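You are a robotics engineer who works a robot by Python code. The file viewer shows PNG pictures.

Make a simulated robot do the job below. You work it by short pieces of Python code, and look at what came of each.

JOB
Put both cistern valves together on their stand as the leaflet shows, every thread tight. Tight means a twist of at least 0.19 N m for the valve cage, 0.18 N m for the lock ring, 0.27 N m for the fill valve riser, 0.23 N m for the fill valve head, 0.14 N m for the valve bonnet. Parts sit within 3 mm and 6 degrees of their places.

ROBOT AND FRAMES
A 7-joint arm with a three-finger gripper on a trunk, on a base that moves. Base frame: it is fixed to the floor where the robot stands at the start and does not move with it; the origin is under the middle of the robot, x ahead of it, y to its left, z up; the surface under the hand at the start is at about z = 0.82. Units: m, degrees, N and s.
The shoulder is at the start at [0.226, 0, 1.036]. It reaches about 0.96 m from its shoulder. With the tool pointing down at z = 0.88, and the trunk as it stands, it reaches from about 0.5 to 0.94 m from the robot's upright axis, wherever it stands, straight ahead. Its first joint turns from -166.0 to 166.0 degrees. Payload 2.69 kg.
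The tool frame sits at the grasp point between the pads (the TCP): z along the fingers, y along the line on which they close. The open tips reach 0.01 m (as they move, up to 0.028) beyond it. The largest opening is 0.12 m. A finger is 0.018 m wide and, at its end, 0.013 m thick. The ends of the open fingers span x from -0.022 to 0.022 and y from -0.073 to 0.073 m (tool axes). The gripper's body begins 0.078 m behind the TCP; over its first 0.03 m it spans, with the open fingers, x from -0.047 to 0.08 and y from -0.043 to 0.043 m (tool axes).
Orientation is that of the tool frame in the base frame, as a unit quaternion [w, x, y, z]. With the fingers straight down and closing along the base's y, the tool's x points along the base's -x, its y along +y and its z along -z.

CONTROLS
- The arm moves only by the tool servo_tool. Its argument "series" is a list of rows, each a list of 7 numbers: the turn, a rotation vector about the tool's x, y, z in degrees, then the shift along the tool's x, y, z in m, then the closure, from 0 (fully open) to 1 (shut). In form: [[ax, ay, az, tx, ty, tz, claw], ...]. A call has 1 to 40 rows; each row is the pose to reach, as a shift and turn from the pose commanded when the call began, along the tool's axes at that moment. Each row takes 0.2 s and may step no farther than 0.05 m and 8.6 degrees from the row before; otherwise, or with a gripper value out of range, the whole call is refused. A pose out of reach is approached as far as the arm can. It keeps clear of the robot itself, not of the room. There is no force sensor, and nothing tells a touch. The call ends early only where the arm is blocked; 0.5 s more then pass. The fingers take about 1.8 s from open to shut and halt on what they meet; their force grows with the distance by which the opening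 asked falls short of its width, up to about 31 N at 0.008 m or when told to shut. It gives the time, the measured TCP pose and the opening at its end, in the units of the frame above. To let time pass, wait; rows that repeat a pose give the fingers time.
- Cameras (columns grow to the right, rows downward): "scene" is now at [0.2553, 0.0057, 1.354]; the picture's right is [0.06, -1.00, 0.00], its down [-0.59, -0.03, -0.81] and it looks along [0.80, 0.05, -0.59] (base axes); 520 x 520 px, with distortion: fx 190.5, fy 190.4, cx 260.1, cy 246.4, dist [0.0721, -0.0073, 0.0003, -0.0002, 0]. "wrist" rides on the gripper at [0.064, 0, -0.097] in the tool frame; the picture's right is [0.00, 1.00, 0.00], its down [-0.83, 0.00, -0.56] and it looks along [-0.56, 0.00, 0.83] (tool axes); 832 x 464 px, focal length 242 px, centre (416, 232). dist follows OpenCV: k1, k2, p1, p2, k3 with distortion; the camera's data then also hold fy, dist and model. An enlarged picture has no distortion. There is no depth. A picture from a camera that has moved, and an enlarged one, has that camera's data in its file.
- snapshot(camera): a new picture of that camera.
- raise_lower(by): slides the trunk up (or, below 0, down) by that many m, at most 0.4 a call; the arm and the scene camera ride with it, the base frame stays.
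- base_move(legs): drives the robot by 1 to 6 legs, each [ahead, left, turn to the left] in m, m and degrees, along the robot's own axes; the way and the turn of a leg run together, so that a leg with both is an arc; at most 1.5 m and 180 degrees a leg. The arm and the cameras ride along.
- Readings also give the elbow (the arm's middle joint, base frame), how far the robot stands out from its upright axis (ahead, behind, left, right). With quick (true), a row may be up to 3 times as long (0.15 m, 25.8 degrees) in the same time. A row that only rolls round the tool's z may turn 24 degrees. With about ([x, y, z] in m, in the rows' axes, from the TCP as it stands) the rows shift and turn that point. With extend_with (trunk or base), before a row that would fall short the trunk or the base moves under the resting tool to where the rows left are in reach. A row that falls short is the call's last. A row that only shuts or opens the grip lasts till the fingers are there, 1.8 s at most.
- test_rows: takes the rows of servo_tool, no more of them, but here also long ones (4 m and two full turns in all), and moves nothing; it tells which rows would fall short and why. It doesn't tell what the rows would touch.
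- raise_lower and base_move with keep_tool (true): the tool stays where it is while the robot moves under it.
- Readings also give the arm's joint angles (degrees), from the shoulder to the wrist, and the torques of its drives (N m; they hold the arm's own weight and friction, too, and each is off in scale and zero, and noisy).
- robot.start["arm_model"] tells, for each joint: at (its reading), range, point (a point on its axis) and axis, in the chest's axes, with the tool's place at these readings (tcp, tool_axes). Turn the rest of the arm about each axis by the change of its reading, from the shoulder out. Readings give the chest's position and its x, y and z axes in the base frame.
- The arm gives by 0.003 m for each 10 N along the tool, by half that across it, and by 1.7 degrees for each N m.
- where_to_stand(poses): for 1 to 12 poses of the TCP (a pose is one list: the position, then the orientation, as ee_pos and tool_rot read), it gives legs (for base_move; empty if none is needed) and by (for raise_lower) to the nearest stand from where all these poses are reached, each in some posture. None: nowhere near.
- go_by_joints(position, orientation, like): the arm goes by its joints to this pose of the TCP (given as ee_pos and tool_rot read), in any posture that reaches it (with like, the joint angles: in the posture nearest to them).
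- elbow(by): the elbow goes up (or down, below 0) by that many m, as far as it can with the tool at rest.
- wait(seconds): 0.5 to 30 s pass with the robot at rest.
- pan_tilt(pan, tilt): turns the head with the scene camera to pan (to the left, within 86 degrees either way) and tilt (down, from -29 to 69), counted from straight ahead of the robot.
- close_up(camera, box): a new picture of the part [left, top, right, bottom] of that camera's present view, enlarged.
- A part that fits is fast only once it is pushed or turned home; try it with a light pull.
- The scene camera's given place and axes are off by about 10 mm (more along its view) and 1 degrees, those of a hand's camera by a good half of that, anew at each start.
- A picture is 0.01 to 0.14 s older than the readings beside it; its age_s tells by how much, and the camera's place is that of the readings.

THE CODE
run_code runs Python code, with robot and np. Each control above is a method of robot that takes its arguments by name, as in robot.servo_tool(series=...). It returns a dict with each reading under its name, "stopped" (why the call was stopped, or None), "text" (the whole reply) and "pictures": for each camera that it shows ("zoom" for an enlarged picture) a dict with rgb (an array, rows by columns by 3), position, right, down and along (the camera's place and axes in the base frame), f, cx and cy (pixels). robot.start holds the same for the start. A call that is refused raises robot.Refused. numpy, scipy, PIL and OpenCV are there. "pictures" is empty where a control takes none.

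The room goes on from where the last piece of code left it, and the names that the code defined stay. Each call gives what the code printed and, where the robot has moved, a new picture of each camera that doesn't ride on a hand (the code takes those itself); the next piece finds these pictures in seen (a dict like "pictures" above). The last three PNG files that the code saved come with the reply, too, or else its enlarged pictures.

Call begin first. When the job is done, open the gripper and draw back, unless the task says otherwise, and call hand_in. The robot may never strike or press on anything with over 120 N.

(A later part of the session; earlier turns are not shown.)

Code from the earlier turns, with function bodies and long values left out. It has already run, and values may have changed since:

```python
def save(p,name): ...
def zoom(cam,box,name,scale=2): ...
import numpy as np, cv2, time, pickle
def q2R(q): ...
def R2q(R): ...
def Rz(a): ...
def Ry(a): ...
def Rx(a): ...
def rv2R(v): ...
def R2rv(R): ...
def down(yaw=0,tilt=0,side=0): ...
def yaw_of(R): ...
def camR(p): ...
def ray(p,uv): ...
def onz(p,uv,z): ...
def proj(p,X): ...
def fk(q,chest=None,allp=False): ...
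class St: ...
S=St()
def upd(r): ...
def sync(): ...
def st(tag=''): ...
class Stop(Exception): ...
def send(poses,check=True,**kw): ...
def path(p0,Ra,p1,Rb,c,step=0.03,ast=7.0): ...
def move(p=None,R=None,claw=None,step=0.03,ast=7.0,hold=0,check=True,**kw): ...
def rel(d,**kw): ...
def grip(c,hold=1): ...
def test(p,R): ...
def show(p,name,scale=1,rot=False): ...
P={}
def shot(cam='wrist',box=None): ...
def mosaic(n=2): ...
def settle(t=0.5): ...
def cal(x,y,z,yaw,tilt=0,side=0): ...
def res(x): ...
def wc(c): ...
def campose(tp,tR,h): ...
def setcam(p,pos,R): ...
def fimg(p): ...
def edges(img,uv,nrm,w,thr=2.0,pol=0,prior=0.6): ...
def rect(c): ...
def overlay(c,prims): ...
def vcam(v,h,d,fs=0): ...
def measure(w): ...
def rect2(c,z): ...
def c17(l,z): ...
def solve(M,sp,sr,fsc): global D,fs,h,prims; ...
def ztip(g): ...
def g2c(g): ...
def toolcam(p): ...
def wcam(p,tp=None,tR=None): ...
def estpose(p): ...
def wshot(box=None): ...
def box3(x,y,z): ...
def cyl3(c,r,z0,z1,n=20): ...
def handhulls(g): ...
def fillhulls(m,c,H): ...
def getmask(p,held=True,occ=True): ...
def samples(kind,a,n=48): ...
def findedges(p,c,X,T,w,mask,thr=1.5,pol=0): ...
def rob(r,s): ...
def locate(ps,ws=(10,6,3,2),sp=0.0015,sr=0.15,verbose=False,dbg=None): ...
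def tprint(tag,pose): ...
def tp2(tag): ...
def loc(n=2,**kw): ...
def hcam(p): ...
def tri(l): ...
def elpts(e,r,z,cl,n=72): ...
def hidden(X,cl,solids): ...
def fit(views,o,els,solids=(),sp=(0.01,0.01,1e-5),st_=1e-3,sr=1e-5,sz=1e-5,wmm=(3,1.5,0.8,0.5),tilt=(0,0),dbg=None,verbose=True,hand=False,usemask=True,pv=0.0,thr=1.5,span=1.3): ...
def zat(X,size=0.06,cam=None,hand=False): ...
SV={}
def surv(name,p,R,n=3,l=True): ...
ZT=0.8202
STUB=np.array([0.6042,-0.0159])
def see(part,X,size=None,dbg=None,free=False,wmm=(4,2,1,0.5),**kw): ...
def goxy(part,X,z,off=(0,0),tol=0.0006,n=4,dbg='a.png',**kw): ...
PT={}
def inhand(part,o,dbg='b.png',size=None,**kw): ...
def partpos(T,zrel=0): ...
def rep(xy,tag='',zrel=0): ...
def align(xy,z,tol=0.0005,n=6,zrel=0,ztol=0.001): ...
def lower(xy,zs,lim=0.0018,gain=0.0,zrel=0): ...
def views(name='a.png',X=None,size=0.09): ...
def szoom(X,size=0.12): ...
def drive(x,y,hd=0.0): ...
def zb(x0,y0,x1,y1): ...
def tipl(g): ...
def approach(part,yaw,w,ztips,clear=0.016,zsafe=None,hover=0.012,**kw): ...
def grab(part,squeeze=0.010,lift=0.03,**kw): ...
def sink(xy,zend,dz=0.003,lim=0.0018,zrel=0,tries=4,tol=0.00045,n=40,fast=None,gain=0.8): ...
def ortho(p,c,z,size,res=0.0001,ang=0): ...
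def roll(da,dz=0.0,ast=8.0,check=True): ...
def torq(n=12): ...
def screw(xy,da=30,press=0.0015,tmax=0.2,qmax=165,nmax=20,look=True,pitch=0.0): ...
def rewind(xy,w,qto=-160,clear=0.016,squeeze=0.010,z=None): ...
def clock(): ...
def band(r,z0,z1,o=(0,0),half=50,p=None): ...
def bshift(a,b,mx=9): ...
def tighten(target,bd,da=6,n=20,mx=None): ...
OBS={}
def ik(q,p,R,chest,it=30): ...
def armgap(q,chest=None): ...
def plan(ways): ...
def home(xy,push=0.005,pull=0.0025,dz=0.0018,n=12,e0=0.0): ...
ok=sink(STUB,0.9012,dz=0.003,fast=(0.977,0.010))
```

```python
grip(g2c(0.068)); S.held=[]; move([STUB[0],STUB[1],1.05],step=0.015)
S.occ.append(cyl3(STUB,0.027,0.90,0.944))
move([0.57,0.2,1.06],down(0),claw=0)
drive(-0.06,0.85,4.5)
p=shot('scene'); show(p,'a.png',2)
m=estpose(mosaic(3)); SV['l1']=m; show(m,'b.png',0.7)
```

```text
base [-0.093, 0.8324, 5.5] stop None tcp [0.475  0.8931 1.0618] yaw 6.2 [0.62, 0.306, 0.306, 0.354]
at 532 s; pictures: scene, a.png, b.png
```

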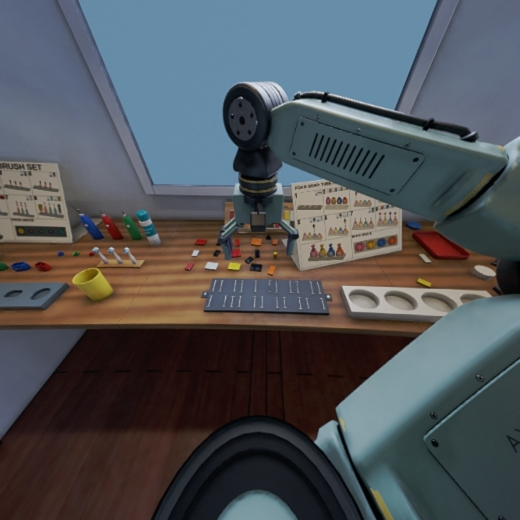

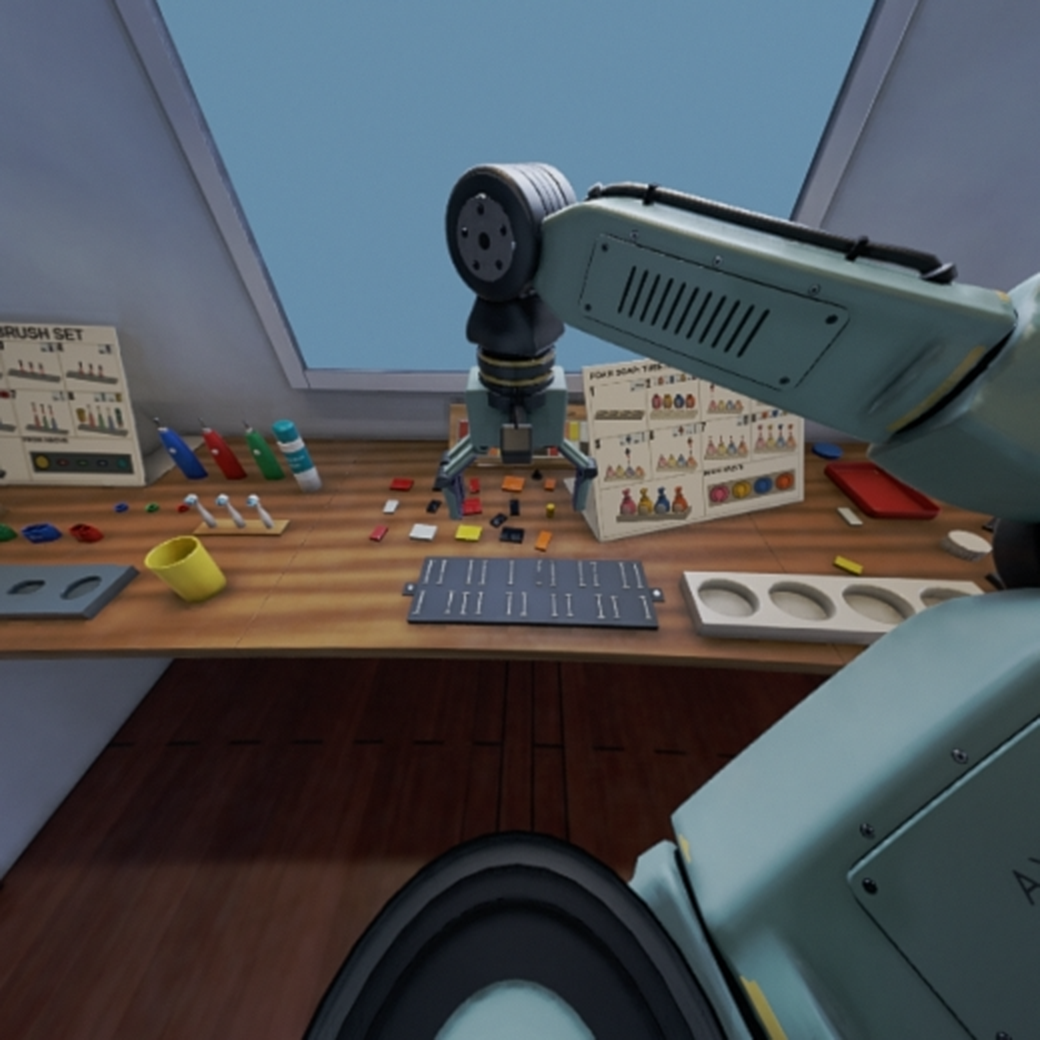

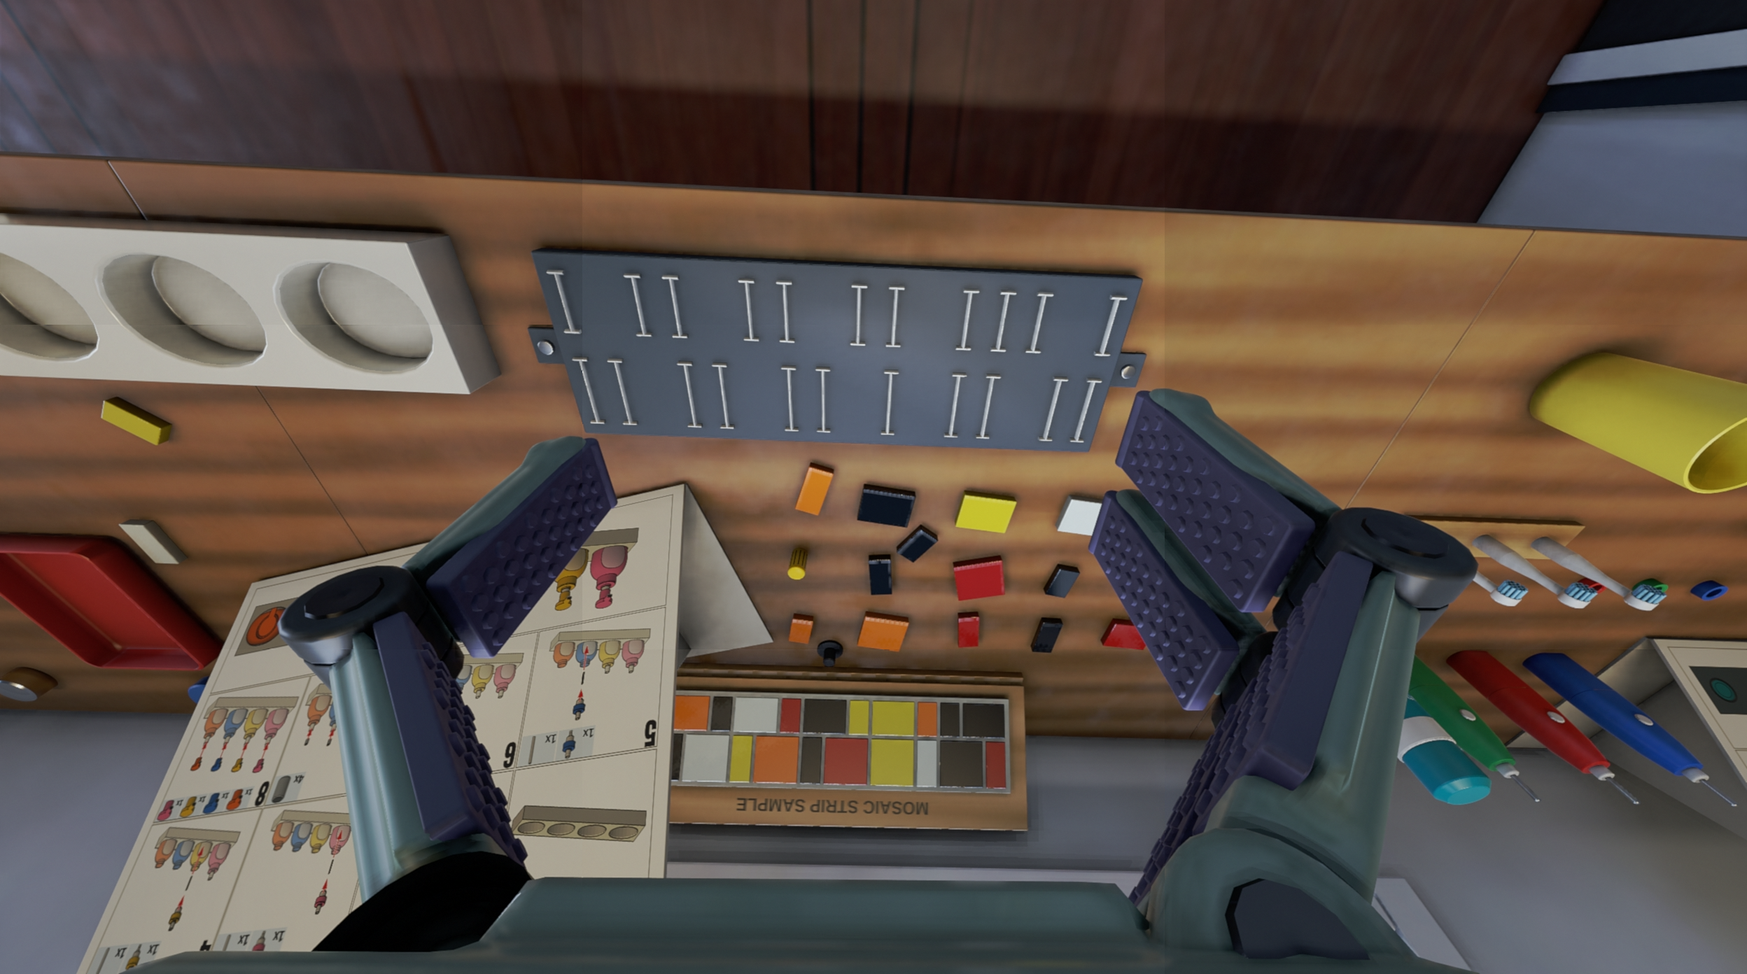

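```python
c=wcam(SV['l1']); s=shot('scene')
print('filter',onz(c,np.array((799,553))/0.7,ZT),'top',onz(c,np.array((796,572))/0.7,0.85))
print('diaph',onz(c,np.array((830,651))/0.7,ZT+0.003))
print('leaf corners',onz(c,np.array([(686,485),(252,582),(772,642)])/0.7,ZT))
print('sample foot',onz(c,np.array([(1023,673),(680,665)])/0.7,ZT))
print('sample top',tri([(c,np.array((1028,831))/0.7),(s,np.array((449,402))/2)]))
print('leaf top left',tri([(s,np.array((583,366))/2),(P['l0'],np.array((542,383))/2)]),'right',tri([(P['l0'],np.array((735,417))/2),(robot.start['pictures']['scene'],(162,191))]))
a=shot('wrist',[330,240,450,340]); show(a,'a.png',1.8,rot=True)
a=szoom(onz(c,np.array((830,651))/0.7,ZT+0.003),0.35); show(a,'b.png',2)
```

```text
filter [0.7054 0.8576 0.8202] top [0.6996 0.8587 0.85  ]
diaph [0.8271 0.893  0.8232]
leaf corners [[0.6454 0.7666 0.8202]
 [0.7978 0.3673 0.8202]
 [0.8241 0.8351 0.8202]]
sample foot [[0.8419 1.0946 0.8202]
 [0.871  0.7414 0.8202]]
sample top [0.9628 1.1055 0.9217]
leaf top left [0.7912 0.8136 1.0926] right [1.0105 0.4526 1.066 ]
at 532 s; pictures: a.png, b.png
```

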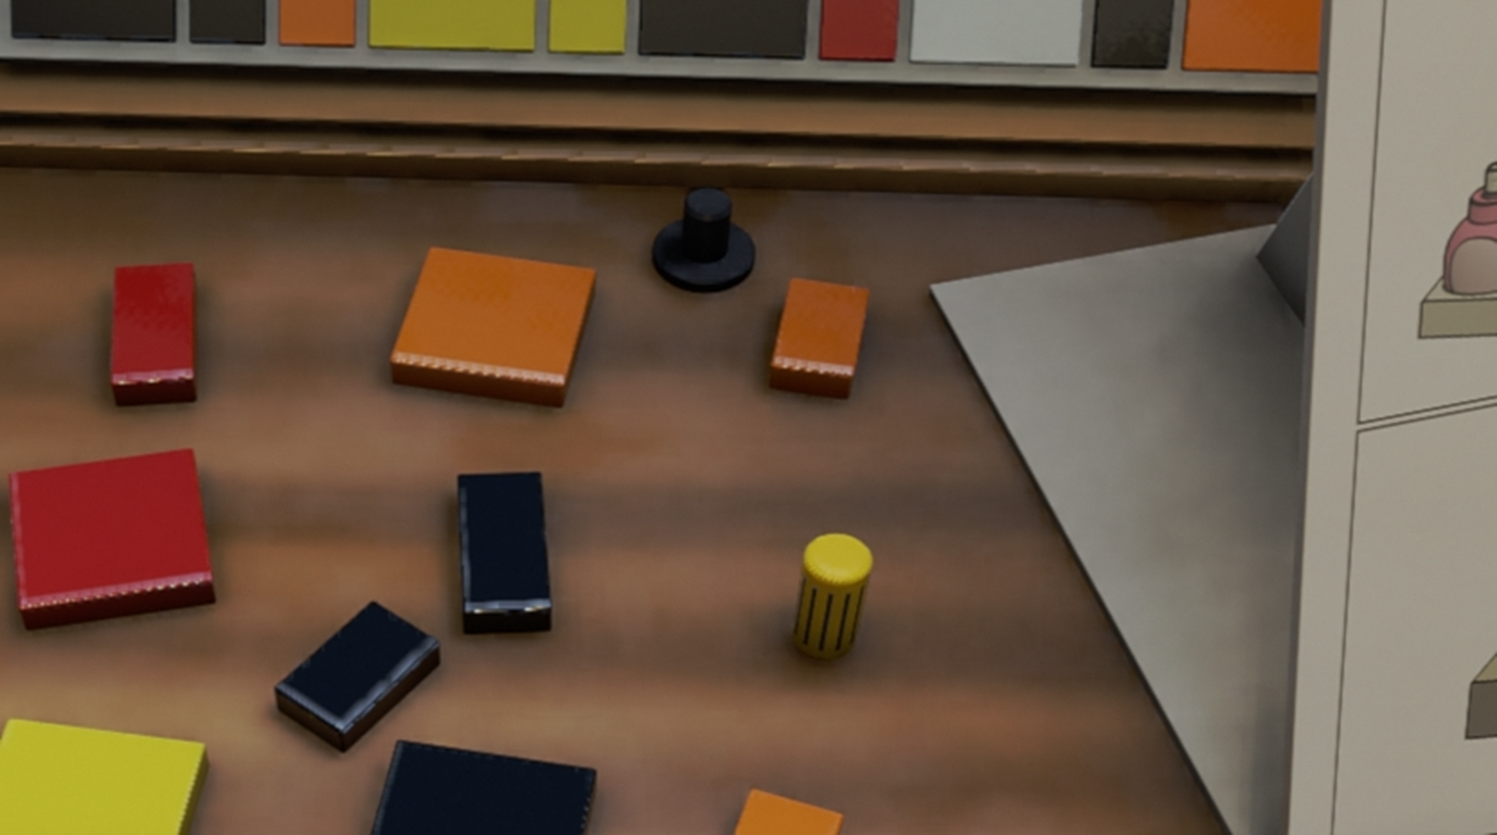

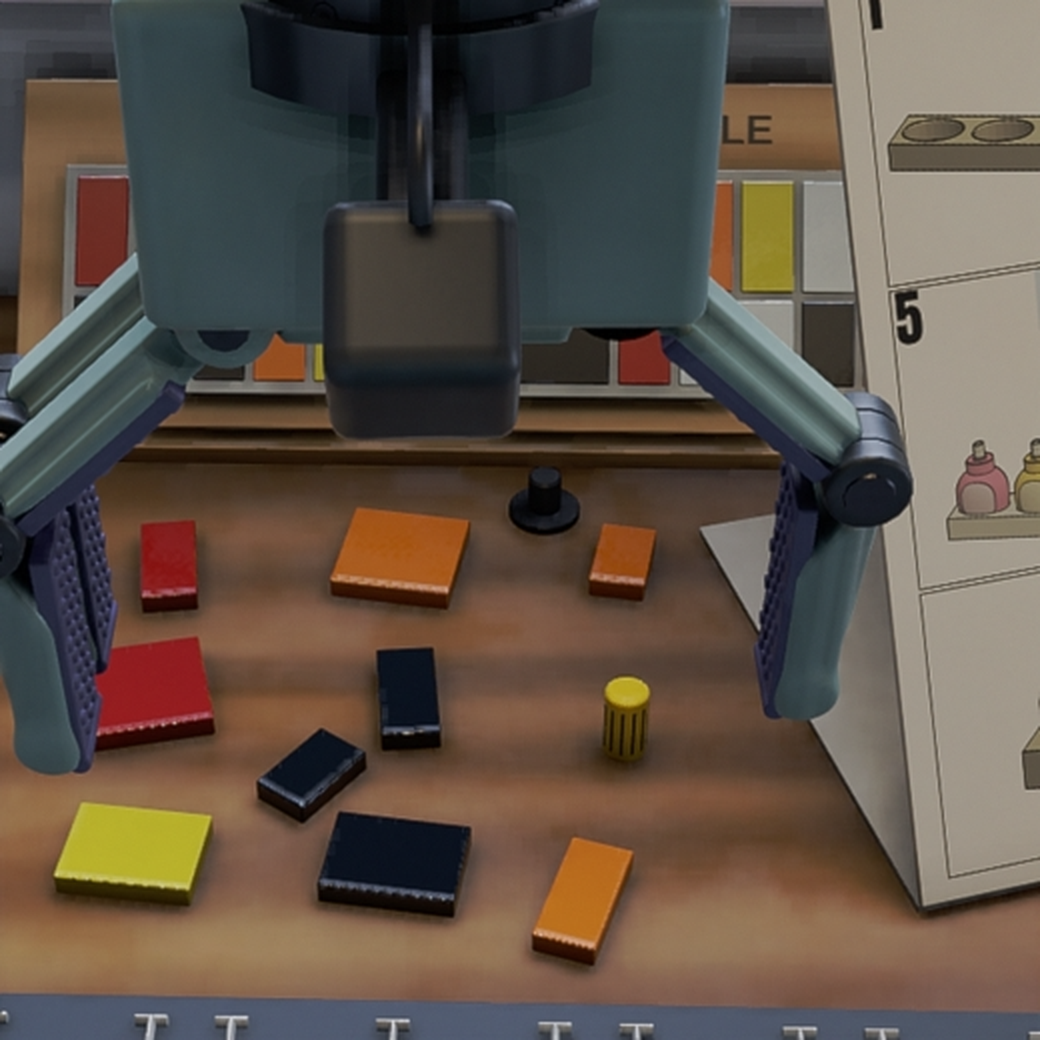

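```python
A=np.array([0.6454,0.7666,0.82]); B=np.array([0.791,0.818,1.093]); C=np.array([0.945,0.42,1.093])
for i,t in enumerate(np.linspace(0.3,1,8)):
    X=A+(B-A)*t; OBS['leafL%d'%i]=(X[:2],0.005,X[2])
for i,t in enumerate(np.linspace(0.05,1,12)):
    X=B+(C-B)*t; OBS['leafT%d'%i]=(X[:2],0.02,X[2])
move([0.52,0.80,1.06],down(5))
drive(-0.02,1.19,0)
plan([([0.64,0.95,1.0],down(15)),([0.70,0.87,0.95],down(20)),([0.705,0.858,0.86],down(20)),([0.76,0.93,0.96],down(5)),([0.827,0.893,0.855],down(5))])
m=surv('l2',[0.64,0.97,0.98],down(-25),l=False); show(m,'a.png',0.7); print(armgap(S.q))
```

```text
base [0.0006, 1.1906, -0.0] stop None tcp [0.6037 1.1047 1.0614] yaw -0.3 [0.656, 0.306, 0.306, 0.383]
  at [0.64 0.95 1.  ] q [  81.  100.  -68.   99.  104. -110.    8.] err 0.000 gap (0.162, 'wrist', 'leafL7')
  at [0.7  0.87 0.95] q [  75.   97.  -75.   81.   94. -106.  -12.] err 0.000 gap (0.056, 'wrist', 'leafL6')
  at [0.705 0.858 0.86 ] q [  76.   90.  -80.   83.   89. -100.  -13.] err 0.000 gap (0.02, 'wrist', 'leafL4')
  at [0.76 0.93 0.96] q [  64.   98.  -75.   74.   94. -106.    7.] err 0.000 gap (0.069, 'wrist', 'leafL7')
  at [0.827 0.893 0.855] q [ 53.  92. -82.  54.  87. -97.  -5.] err 0.000 gap (0.02, 'fore', 'leafL7')
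  worst (0.02, 'fore', 'leafL7')
[  81.8  104.1  -73.5  102.5  107.8 -102.7   50. ] [0.3085, 0.8519, 1.1287]
(0.17, 'wrist', 'leafL7')
at 541 s; pictures: scene, a.png
```

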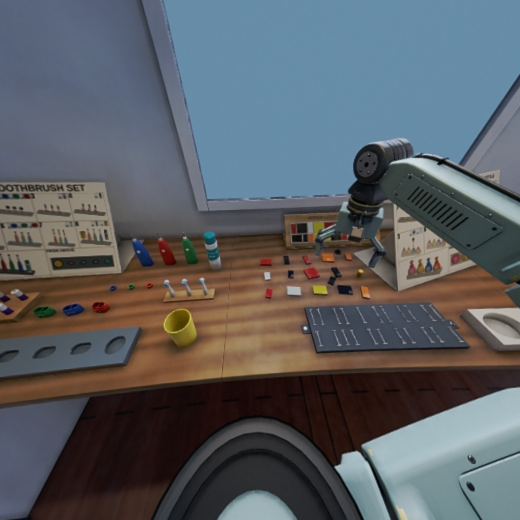

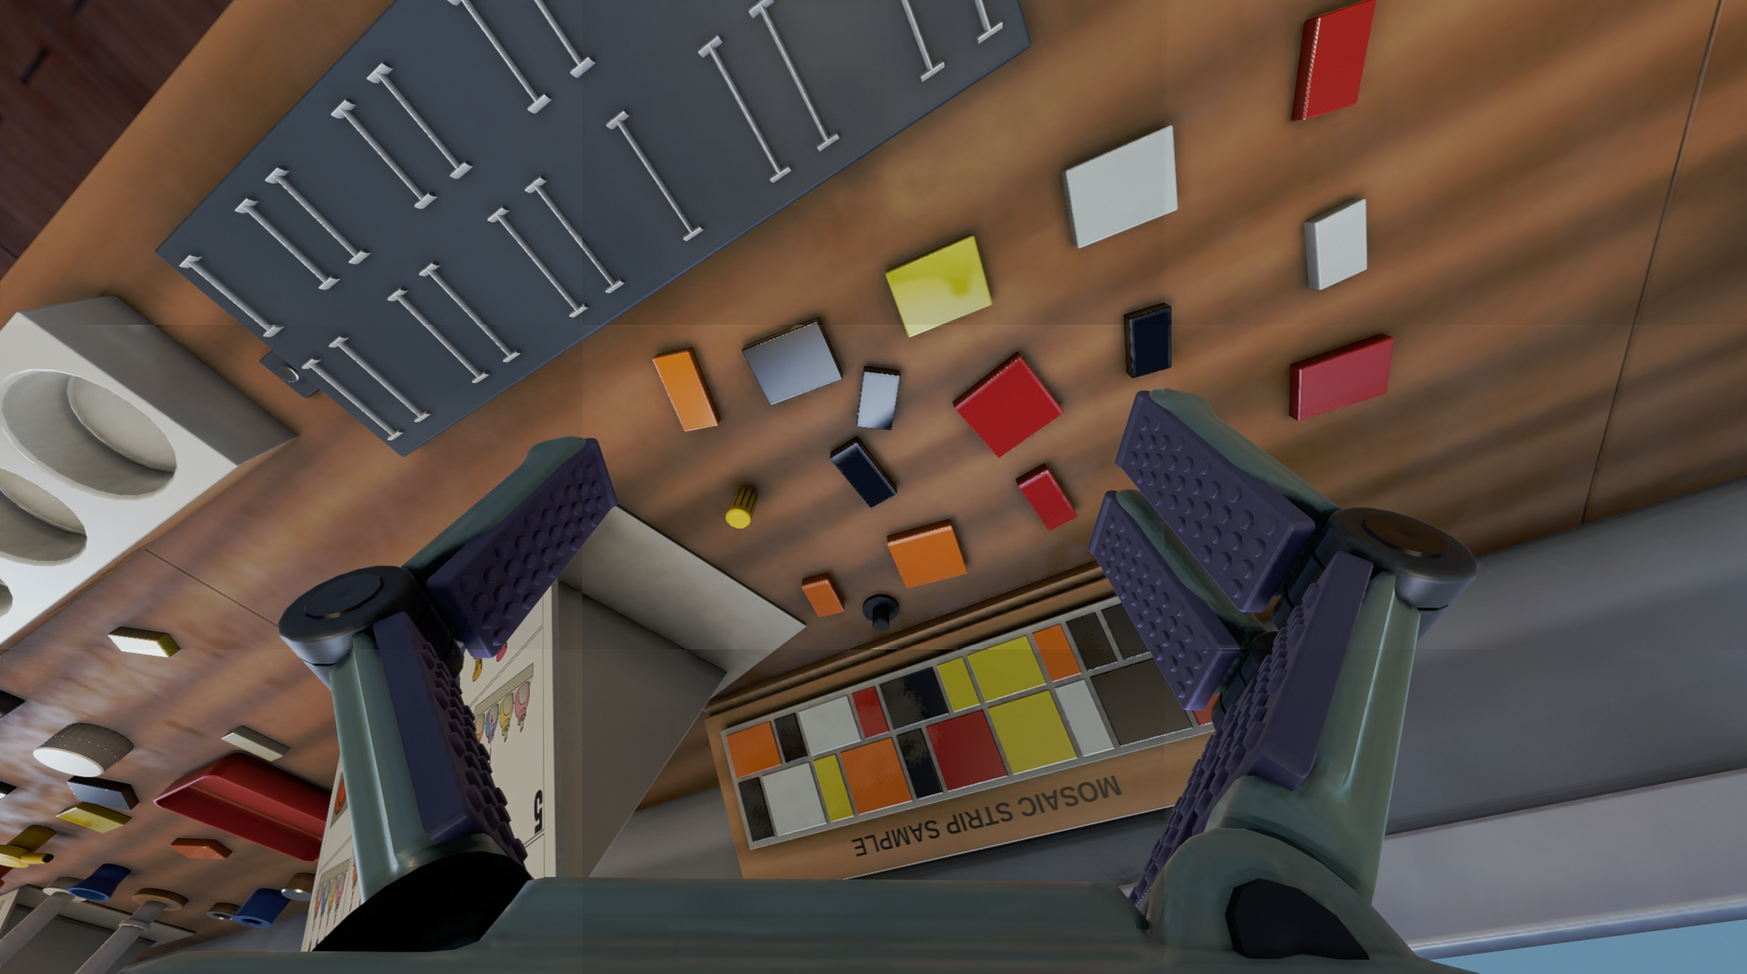

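```python
c1,c2=wcam(SV['l1']),wcam(SV['l2'])
def plane(c,a,b):
    d=ray(c,np.array([a,b])/0.7); n=np.cross(d[0],d[1]); n/=np.linalg.norm(n); return n,n@c['position']
n1,d1=plane(c1,(686,490),(668,872)); n2,d2=plane(c2,(557,590),(557,875))
for z in (0.82,0.9,0.95,1.0,1.05,1.09): print(z,np.linalg.solve([n1,n2,[0,0,1]],[d1,d2,z]))
ft=tri([(c1,np.array((796,572))/0.7),(c2,np.array((738,518))/0.7)]); print(ft)
dt=tri([(c1,np.array((829,661))/0.7),(c2,np.array((881,624))/0.7)]); print(dt)
SV['l3']=surv('l3',[0.68,0.90,0.93],down(0),l=False); print(armgap(S.q))
vs=[SV['l3'],SV['l2'],SV['l1']]; H=(ft[2]-ZT)*1e3
f=fit(vs,np.r_[ft[:2],ZT],[('far',7,H-0.5),('near',6.5,0),('cyl',6.5,4,H-6)],sr=0.001,sz=[0.003,1e-5,1e-5],pv=0.0007,dbg='a.png',wmm=(2,1,0.5)); PT['filter']=dict(els=f['els'],o=f['o'])
H=(dt[2]-ZT)*1e3
f=fit(vs,np.r_[dt[:2],ZT],[('far',5,H-0.5),('near',12.5,0),('far',12.5,3)],[(5,0,H-1)],sr=0.001,sz=[0.003,1e-5,0.001],pv=0.0007,dbg='b.png',wmm=(2,1,0.5)); PT['dia']=dict(els=f['els'],o=f['o'])
```

```text
0.82 [0.6448 0.7668 0.82  ]
0.9 [0.6846 0.7842 0.9   ]
0.95 [0.7095 0.795  0.95  ]
1.0 [0.7344 0.8059 1.    ]
1.05 [0.7593 0.8167 1.05  ]
1.09 [0.7792 0.8254 1.09  ]
[0.7072 0.8578 0.8423]
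[0.8284 0.8928 0.8344]
[ 78.9 101.6 -81.5  89.9 102.  -98.5  12.9] [0.3291, 0.8552, 1.1069]
(0.082, 'wrist', 'leafL6')
fit o [705.38 858.82 820.2 ] sd [0.47 0.42 0.  ] tilt [0. 0.] [0. 0.] inl 262/301 med 0.070
    [('far', 6.83, 25.59, 108, 108), ('near', 6.37, 0.0, 61, 97), ('cyl', 7.0, 4.0, 93, 96)]
fit o [826.96 892.89 820.2 ] sd [0.58 0.41 0.  ] tilt [0. 0.] [0. 0.] inl 285/289 med 0.044
    [('far', 5.87, 16.22, 107, 107), ('near', 12.82, 0.0, 102, 102), ('far', 12.87, 2.63, 76, 80)]
at 542 s; pictures: scene, a.png, b.png
```

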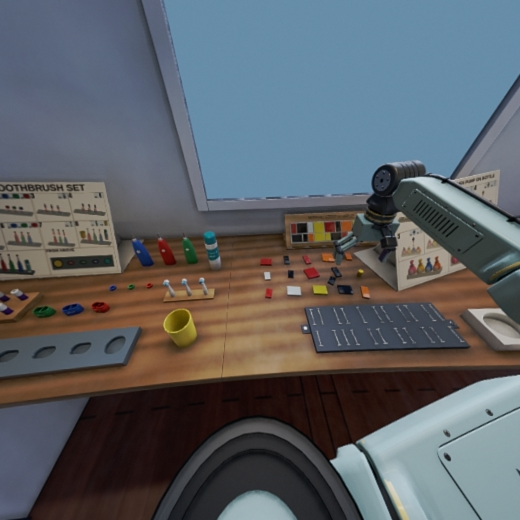

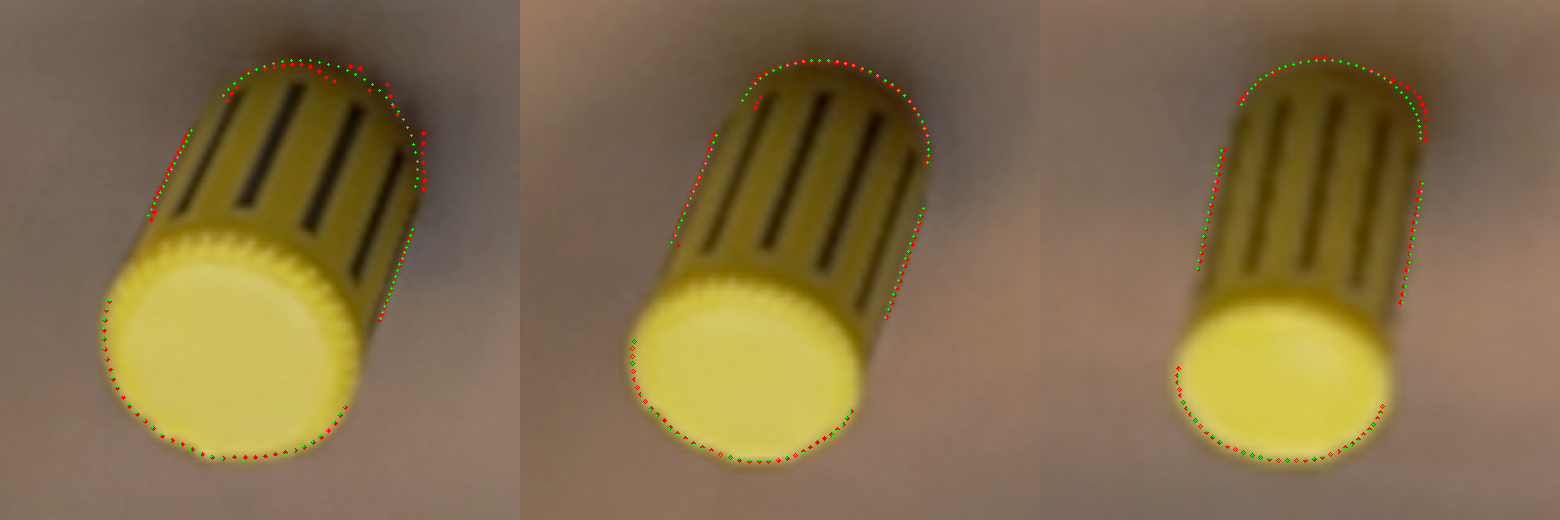

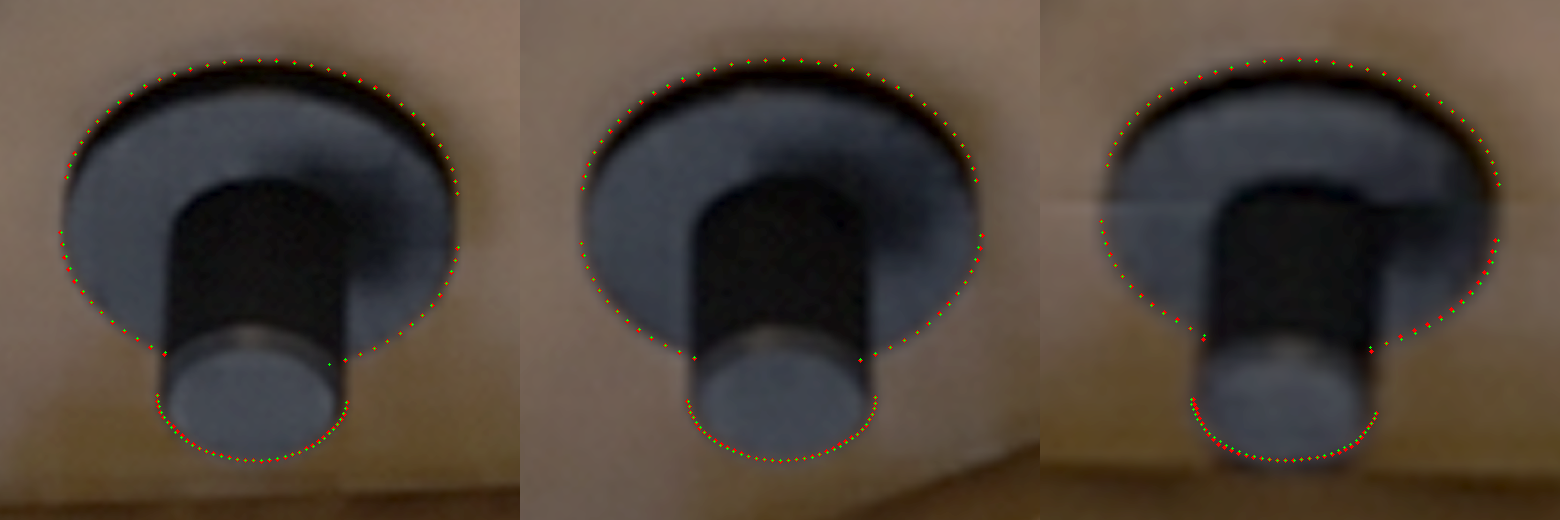

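```python
A=np.array([0.6448,0.7668,0.82]); B=np.array([0.781,0.826,1.093])
for i,t in enumerate(np.linspace(0.3,1,8)):
    X=A+(B-A)*t; OBS['leafL%d'%i]=(X[:2],0.003,X[2])
for i,t in enumerate(np.linspace(0.05,1,12)):
    X=B+(C-B)*t; OBS['leafT%d'%i]=(X[:2],0.02,X[2])
PT['filter']['els']=[('far',6.83,25.6),('cyl',6.95,4,19),('near',6.5,0)]
move([0.69,0.885,0.90],down(22),claw=g2c(0.03),step=0.015); print(armgap(S.q))
approach(PT['filter'],22,0.0132,0.0175,zsafe=0.895,wmm=(3,1.2,0.6)); print(armgap(S.q))
show(szoom([0.72,0.84,0.98],0.35),'b.png',2)
```

```text
(0.05, 'wrist', 'leafL5')
fit o [706.58 858.23 820.2 ] sd [0.07 0.03 0.  ] tilt [0. 0.] [0. 0.] inl 83/100 med 0.057
    [('far', 6.81, 25.6, 37, 37), ('cyl', 6.35, 4.0, 20, 32), ('near', 6.53, 0.0, 26, 31)]
  offset mm [1.77 1.17 0.13]
fit o [706.32 859.65 820.2 ] sd [0.07 0.03 0.  ] tilt [0. 0.] [0. 0.] inl 91/100 med 0.041
    [('far', 6.78, 25.6, 37, 37), ('cyl', 6.36, 4.0, 26, 32), ('near', 6.52, 0.0, 28, 31)]
  offset mm [-0.25  0.14  0.23]
q [ 75.9  96.4 -84.   81.2  95.6 -96.8 -15.8] elbow [0.3471, 0.8566, 1.075]
(0.017, 'wrist', 'leafL5')
at 546 s; pictures: scene, a.png, b.png
```

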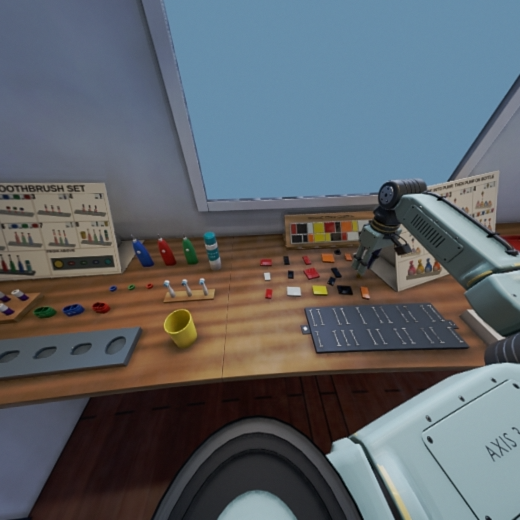

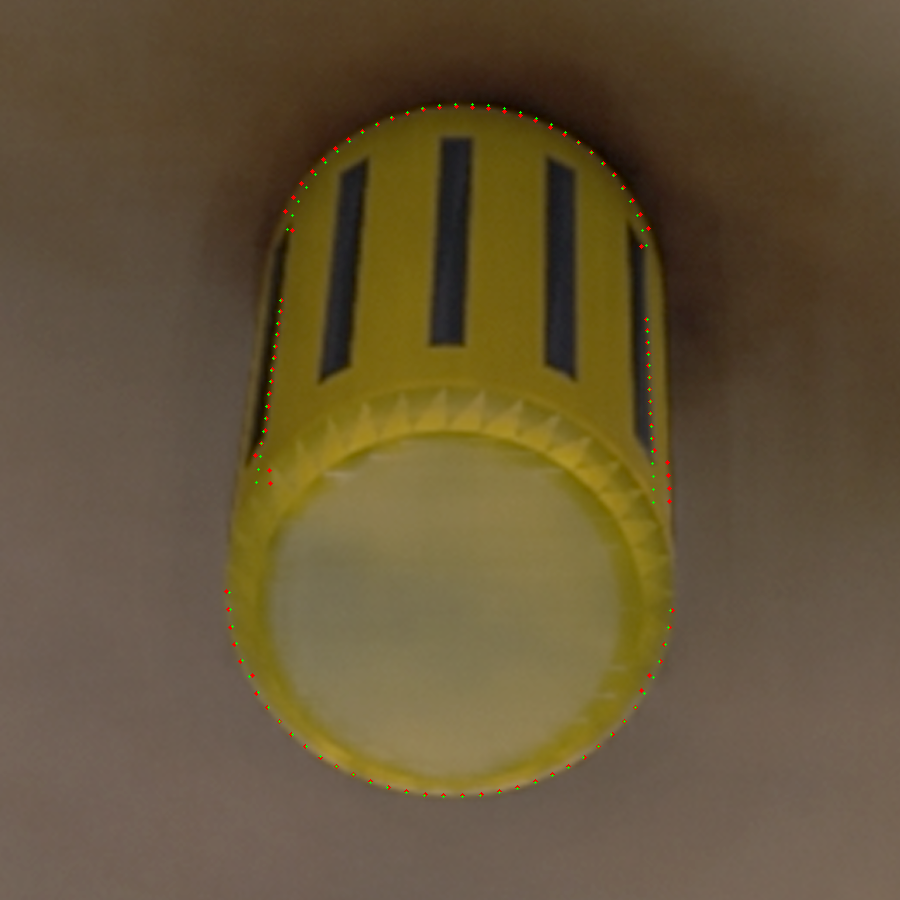

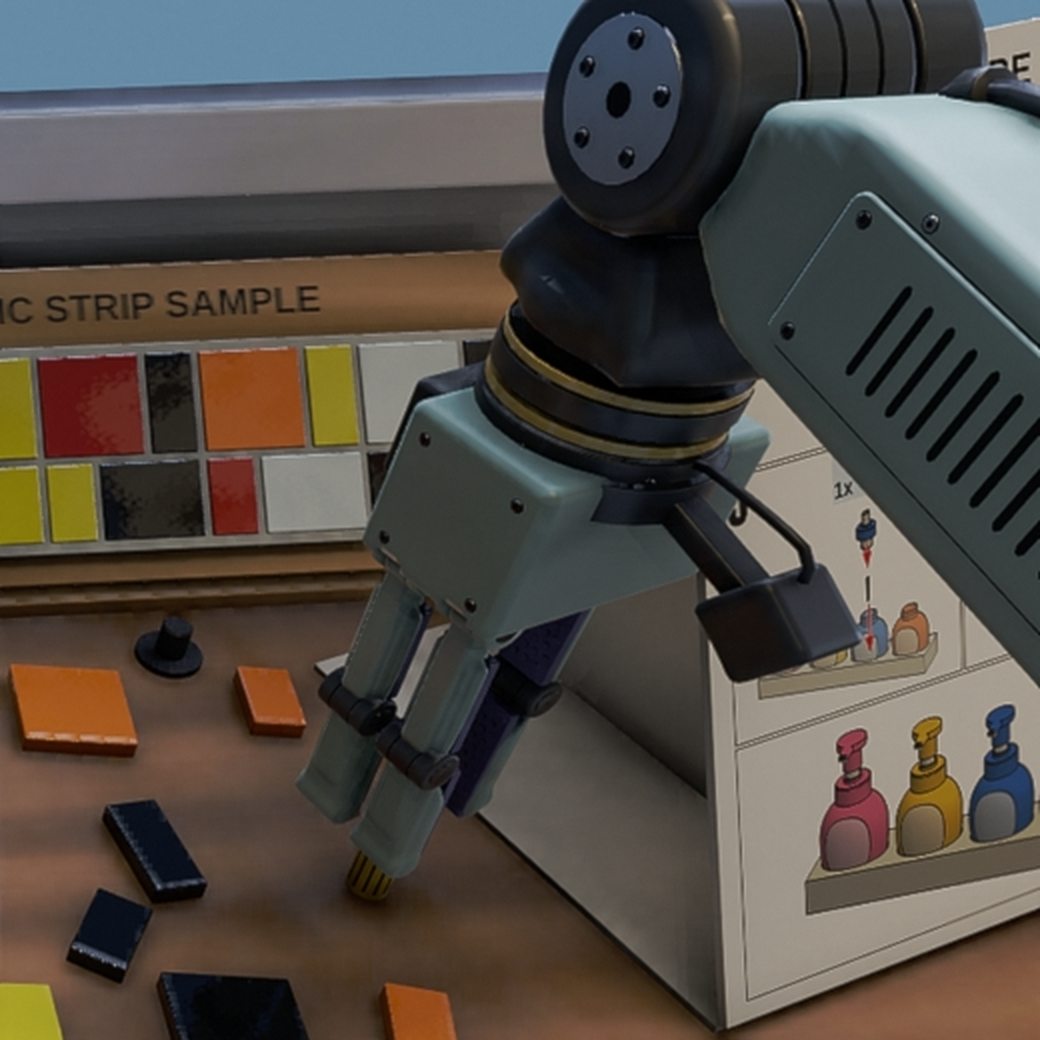

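```python
PT['filter']['els']=[('far',6.8,25.6),('near',6.5,0)]
f=grab(PT['filter'],wmm=(2,1,0.5),lift=0.025,off=-0.0005*S.cR[:2,1])
f=inhand(PT['filter'],S.ho,st_=0.3,sp=(0.003,0.003,0.0004),wmm=(1.5,0.8,0.5),usemask=False)
```

```text
fit o [706.44 858.72 820.2 ] sd [0.08 0.04 0.  ] tilt [0. 0.] [0. 0.] inl 58/68 med 0.063
    [('far', 6.51, 25.6, 29, 37), ('near', 6.57, 0.0, 29, 31)]
  offset mm [ 0.71 -0.6  -1.09]
fit o [706.21 858.1  820.2 ] sd [0.08 0.04 0.  ] tilt [0. 0.] [0. 0.] inl 60/68 med 0.084
    [('far', 6.59, 25.6, 32, 37), ('near', 6.45, 0.0, 28, 31)]
  offset mm [-0.91  1.16  0.15]
fit o [706.15 858.91 820.2 ] sd [0.07 0.04 0.  ] tilt [0. 0.] [0. 0.] inl 60/70 med 0.085
    [('far', 6.68, 25.6, 32, 38), ('near', 6.51, 0.0, 28, 32)]
  offset mm [ 0.37 -1.05 -0.52]
gap 0.0125
 t=551 p [0.7076 0.8598 0.8917] yaw 22.1 err mm [0.3 0.3 2.3] deg [ 0.13 -0.09  0.15] gap 0.0125 q [ 75.7  97.1 -84.   80.8  96.3 -97.  -15.9] stop None
fit o [ -0.1    0.62 -44.96] sd [0.36 0.07 0.93] tilt [-0.51 -0.94] [0.3  0.62] inl 43/46 med 0.061
    [('far', 6.8, 25.6, 18, 20), ('near', 6.5, 0.0, 25, 26)]
fit o [ -0.04   0.59 -45.19] sd [0.13 0.05 0.29] tilt [-0.19 -0.41] [0.14 0.22] inl 60/70 med 0.075
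    [('far', 6.8, 25.6, 29, 38), ('near', 6.5, 0.0, 31, 32)]
at 551 s; pictures: scene, a.png, b.png
```

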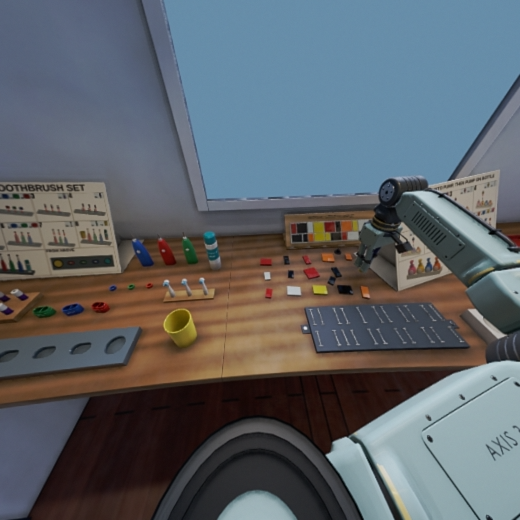

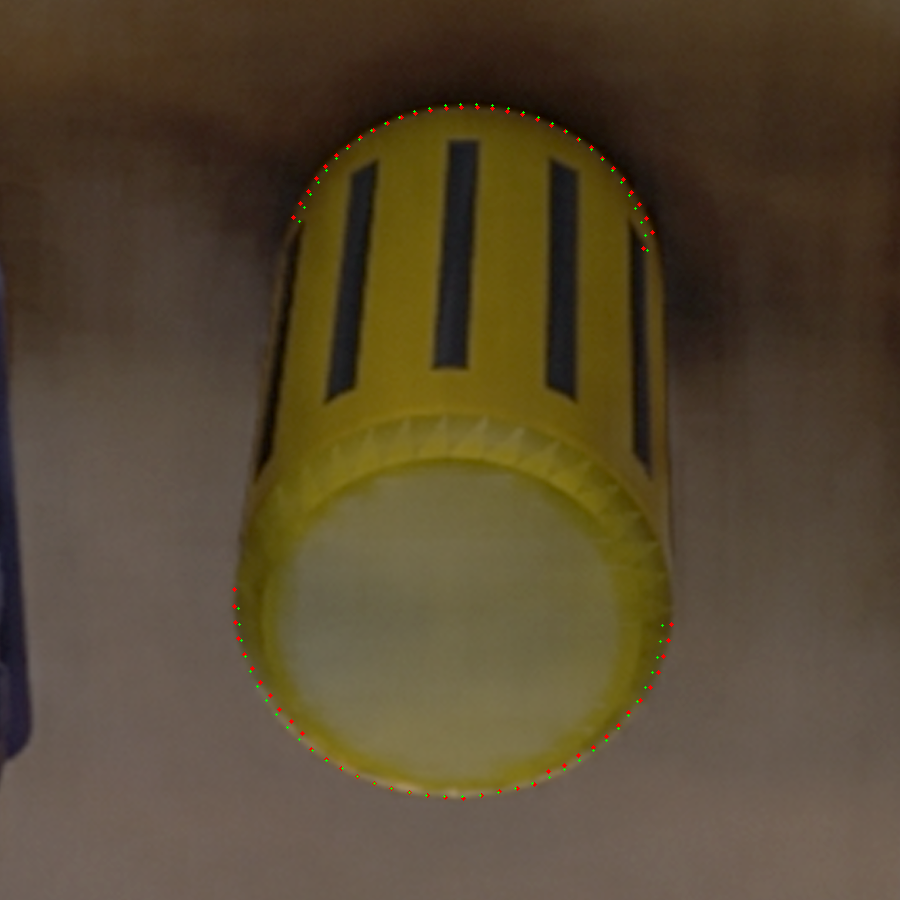

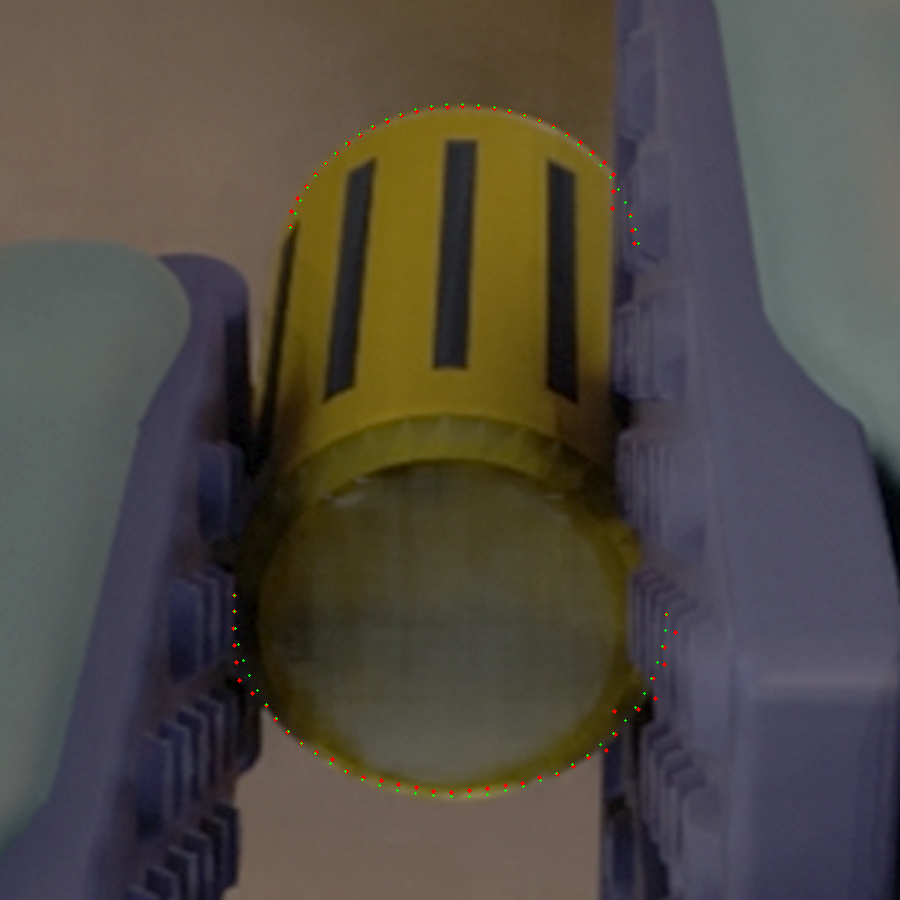

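```python
move([0.67,0.90,0.93],step=0.015); move([0.58,1.05,1.07],down(0)); move([0.56,1.27,1.07])
drive(0.0,0.06,0)
move([STUB[0],STUB[1],1.06],down(4)); rep(STUB)
RTOP=dict(els=[('far',10.5,145.6),('all',7.25,145.0),('cyl',10.93,108,128)],solids=[(10.9,0,144)])
def target(part,X,dbg='a.png',size=0.06,zc=0.13,**kw):
    p=zat(np.array(X)+[0,0,zc],size); p['ep'],p['eR']=S.T
    a=dict(sp=(0.002,0.002,0.0005),wmm=(1.5,0.8,0.5)); a.update(kw)
    return fit([p],X,part['els'],part.get('solids',()),dbg=dbg,**a)
f=target(RTOP,np.r_[STUB,0.8416])
f=inhand(PT['filter'],S.ho,st_=0.3,sp=(0.003,0.003,0.0003),wmm=(1.5,0.8,0.5),usemask=False)
```

```text
base [-0.0031, 0.0745, -0.6] stop None tcp [0.5597 0.1503 1.0719] yaw -0.7 [0.609, 0.306, 0.306, 0.307]
 part off mm [0.61 0.72] z 1015.43 lean [-0.44  0.28] | true-cmd [0.7 0.2 0.6] tau [14.15  8.02 -5.45  0.  ] gap 0.0125 inl 80/88 [0.53 0.55 0.34]
fit o [604.12 -15.54 842.59] sd [0.1  0.02 0.29] tilt [0. 0.] [0. 0.] inl 72/82 med 0.024
    [('far', 10.5, 145.6, 1, 11), ('all', 7.25, 145.0, 41, 41), ('cyl', 10.93, 108.0, 30, 30)]
fit o [  0.14   0.48 -45.48] sd [0.11 0.05 0.25] tilt [-0.01 -0.44] [0.16 0.2 ] inl 49/67 med 0.075
    [('far', 6.8, 25.6, 22, 36), ('near', 6.5, 0.0, 27, 31)]
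at 568 s; pictures: scene, a.png, b.png
```

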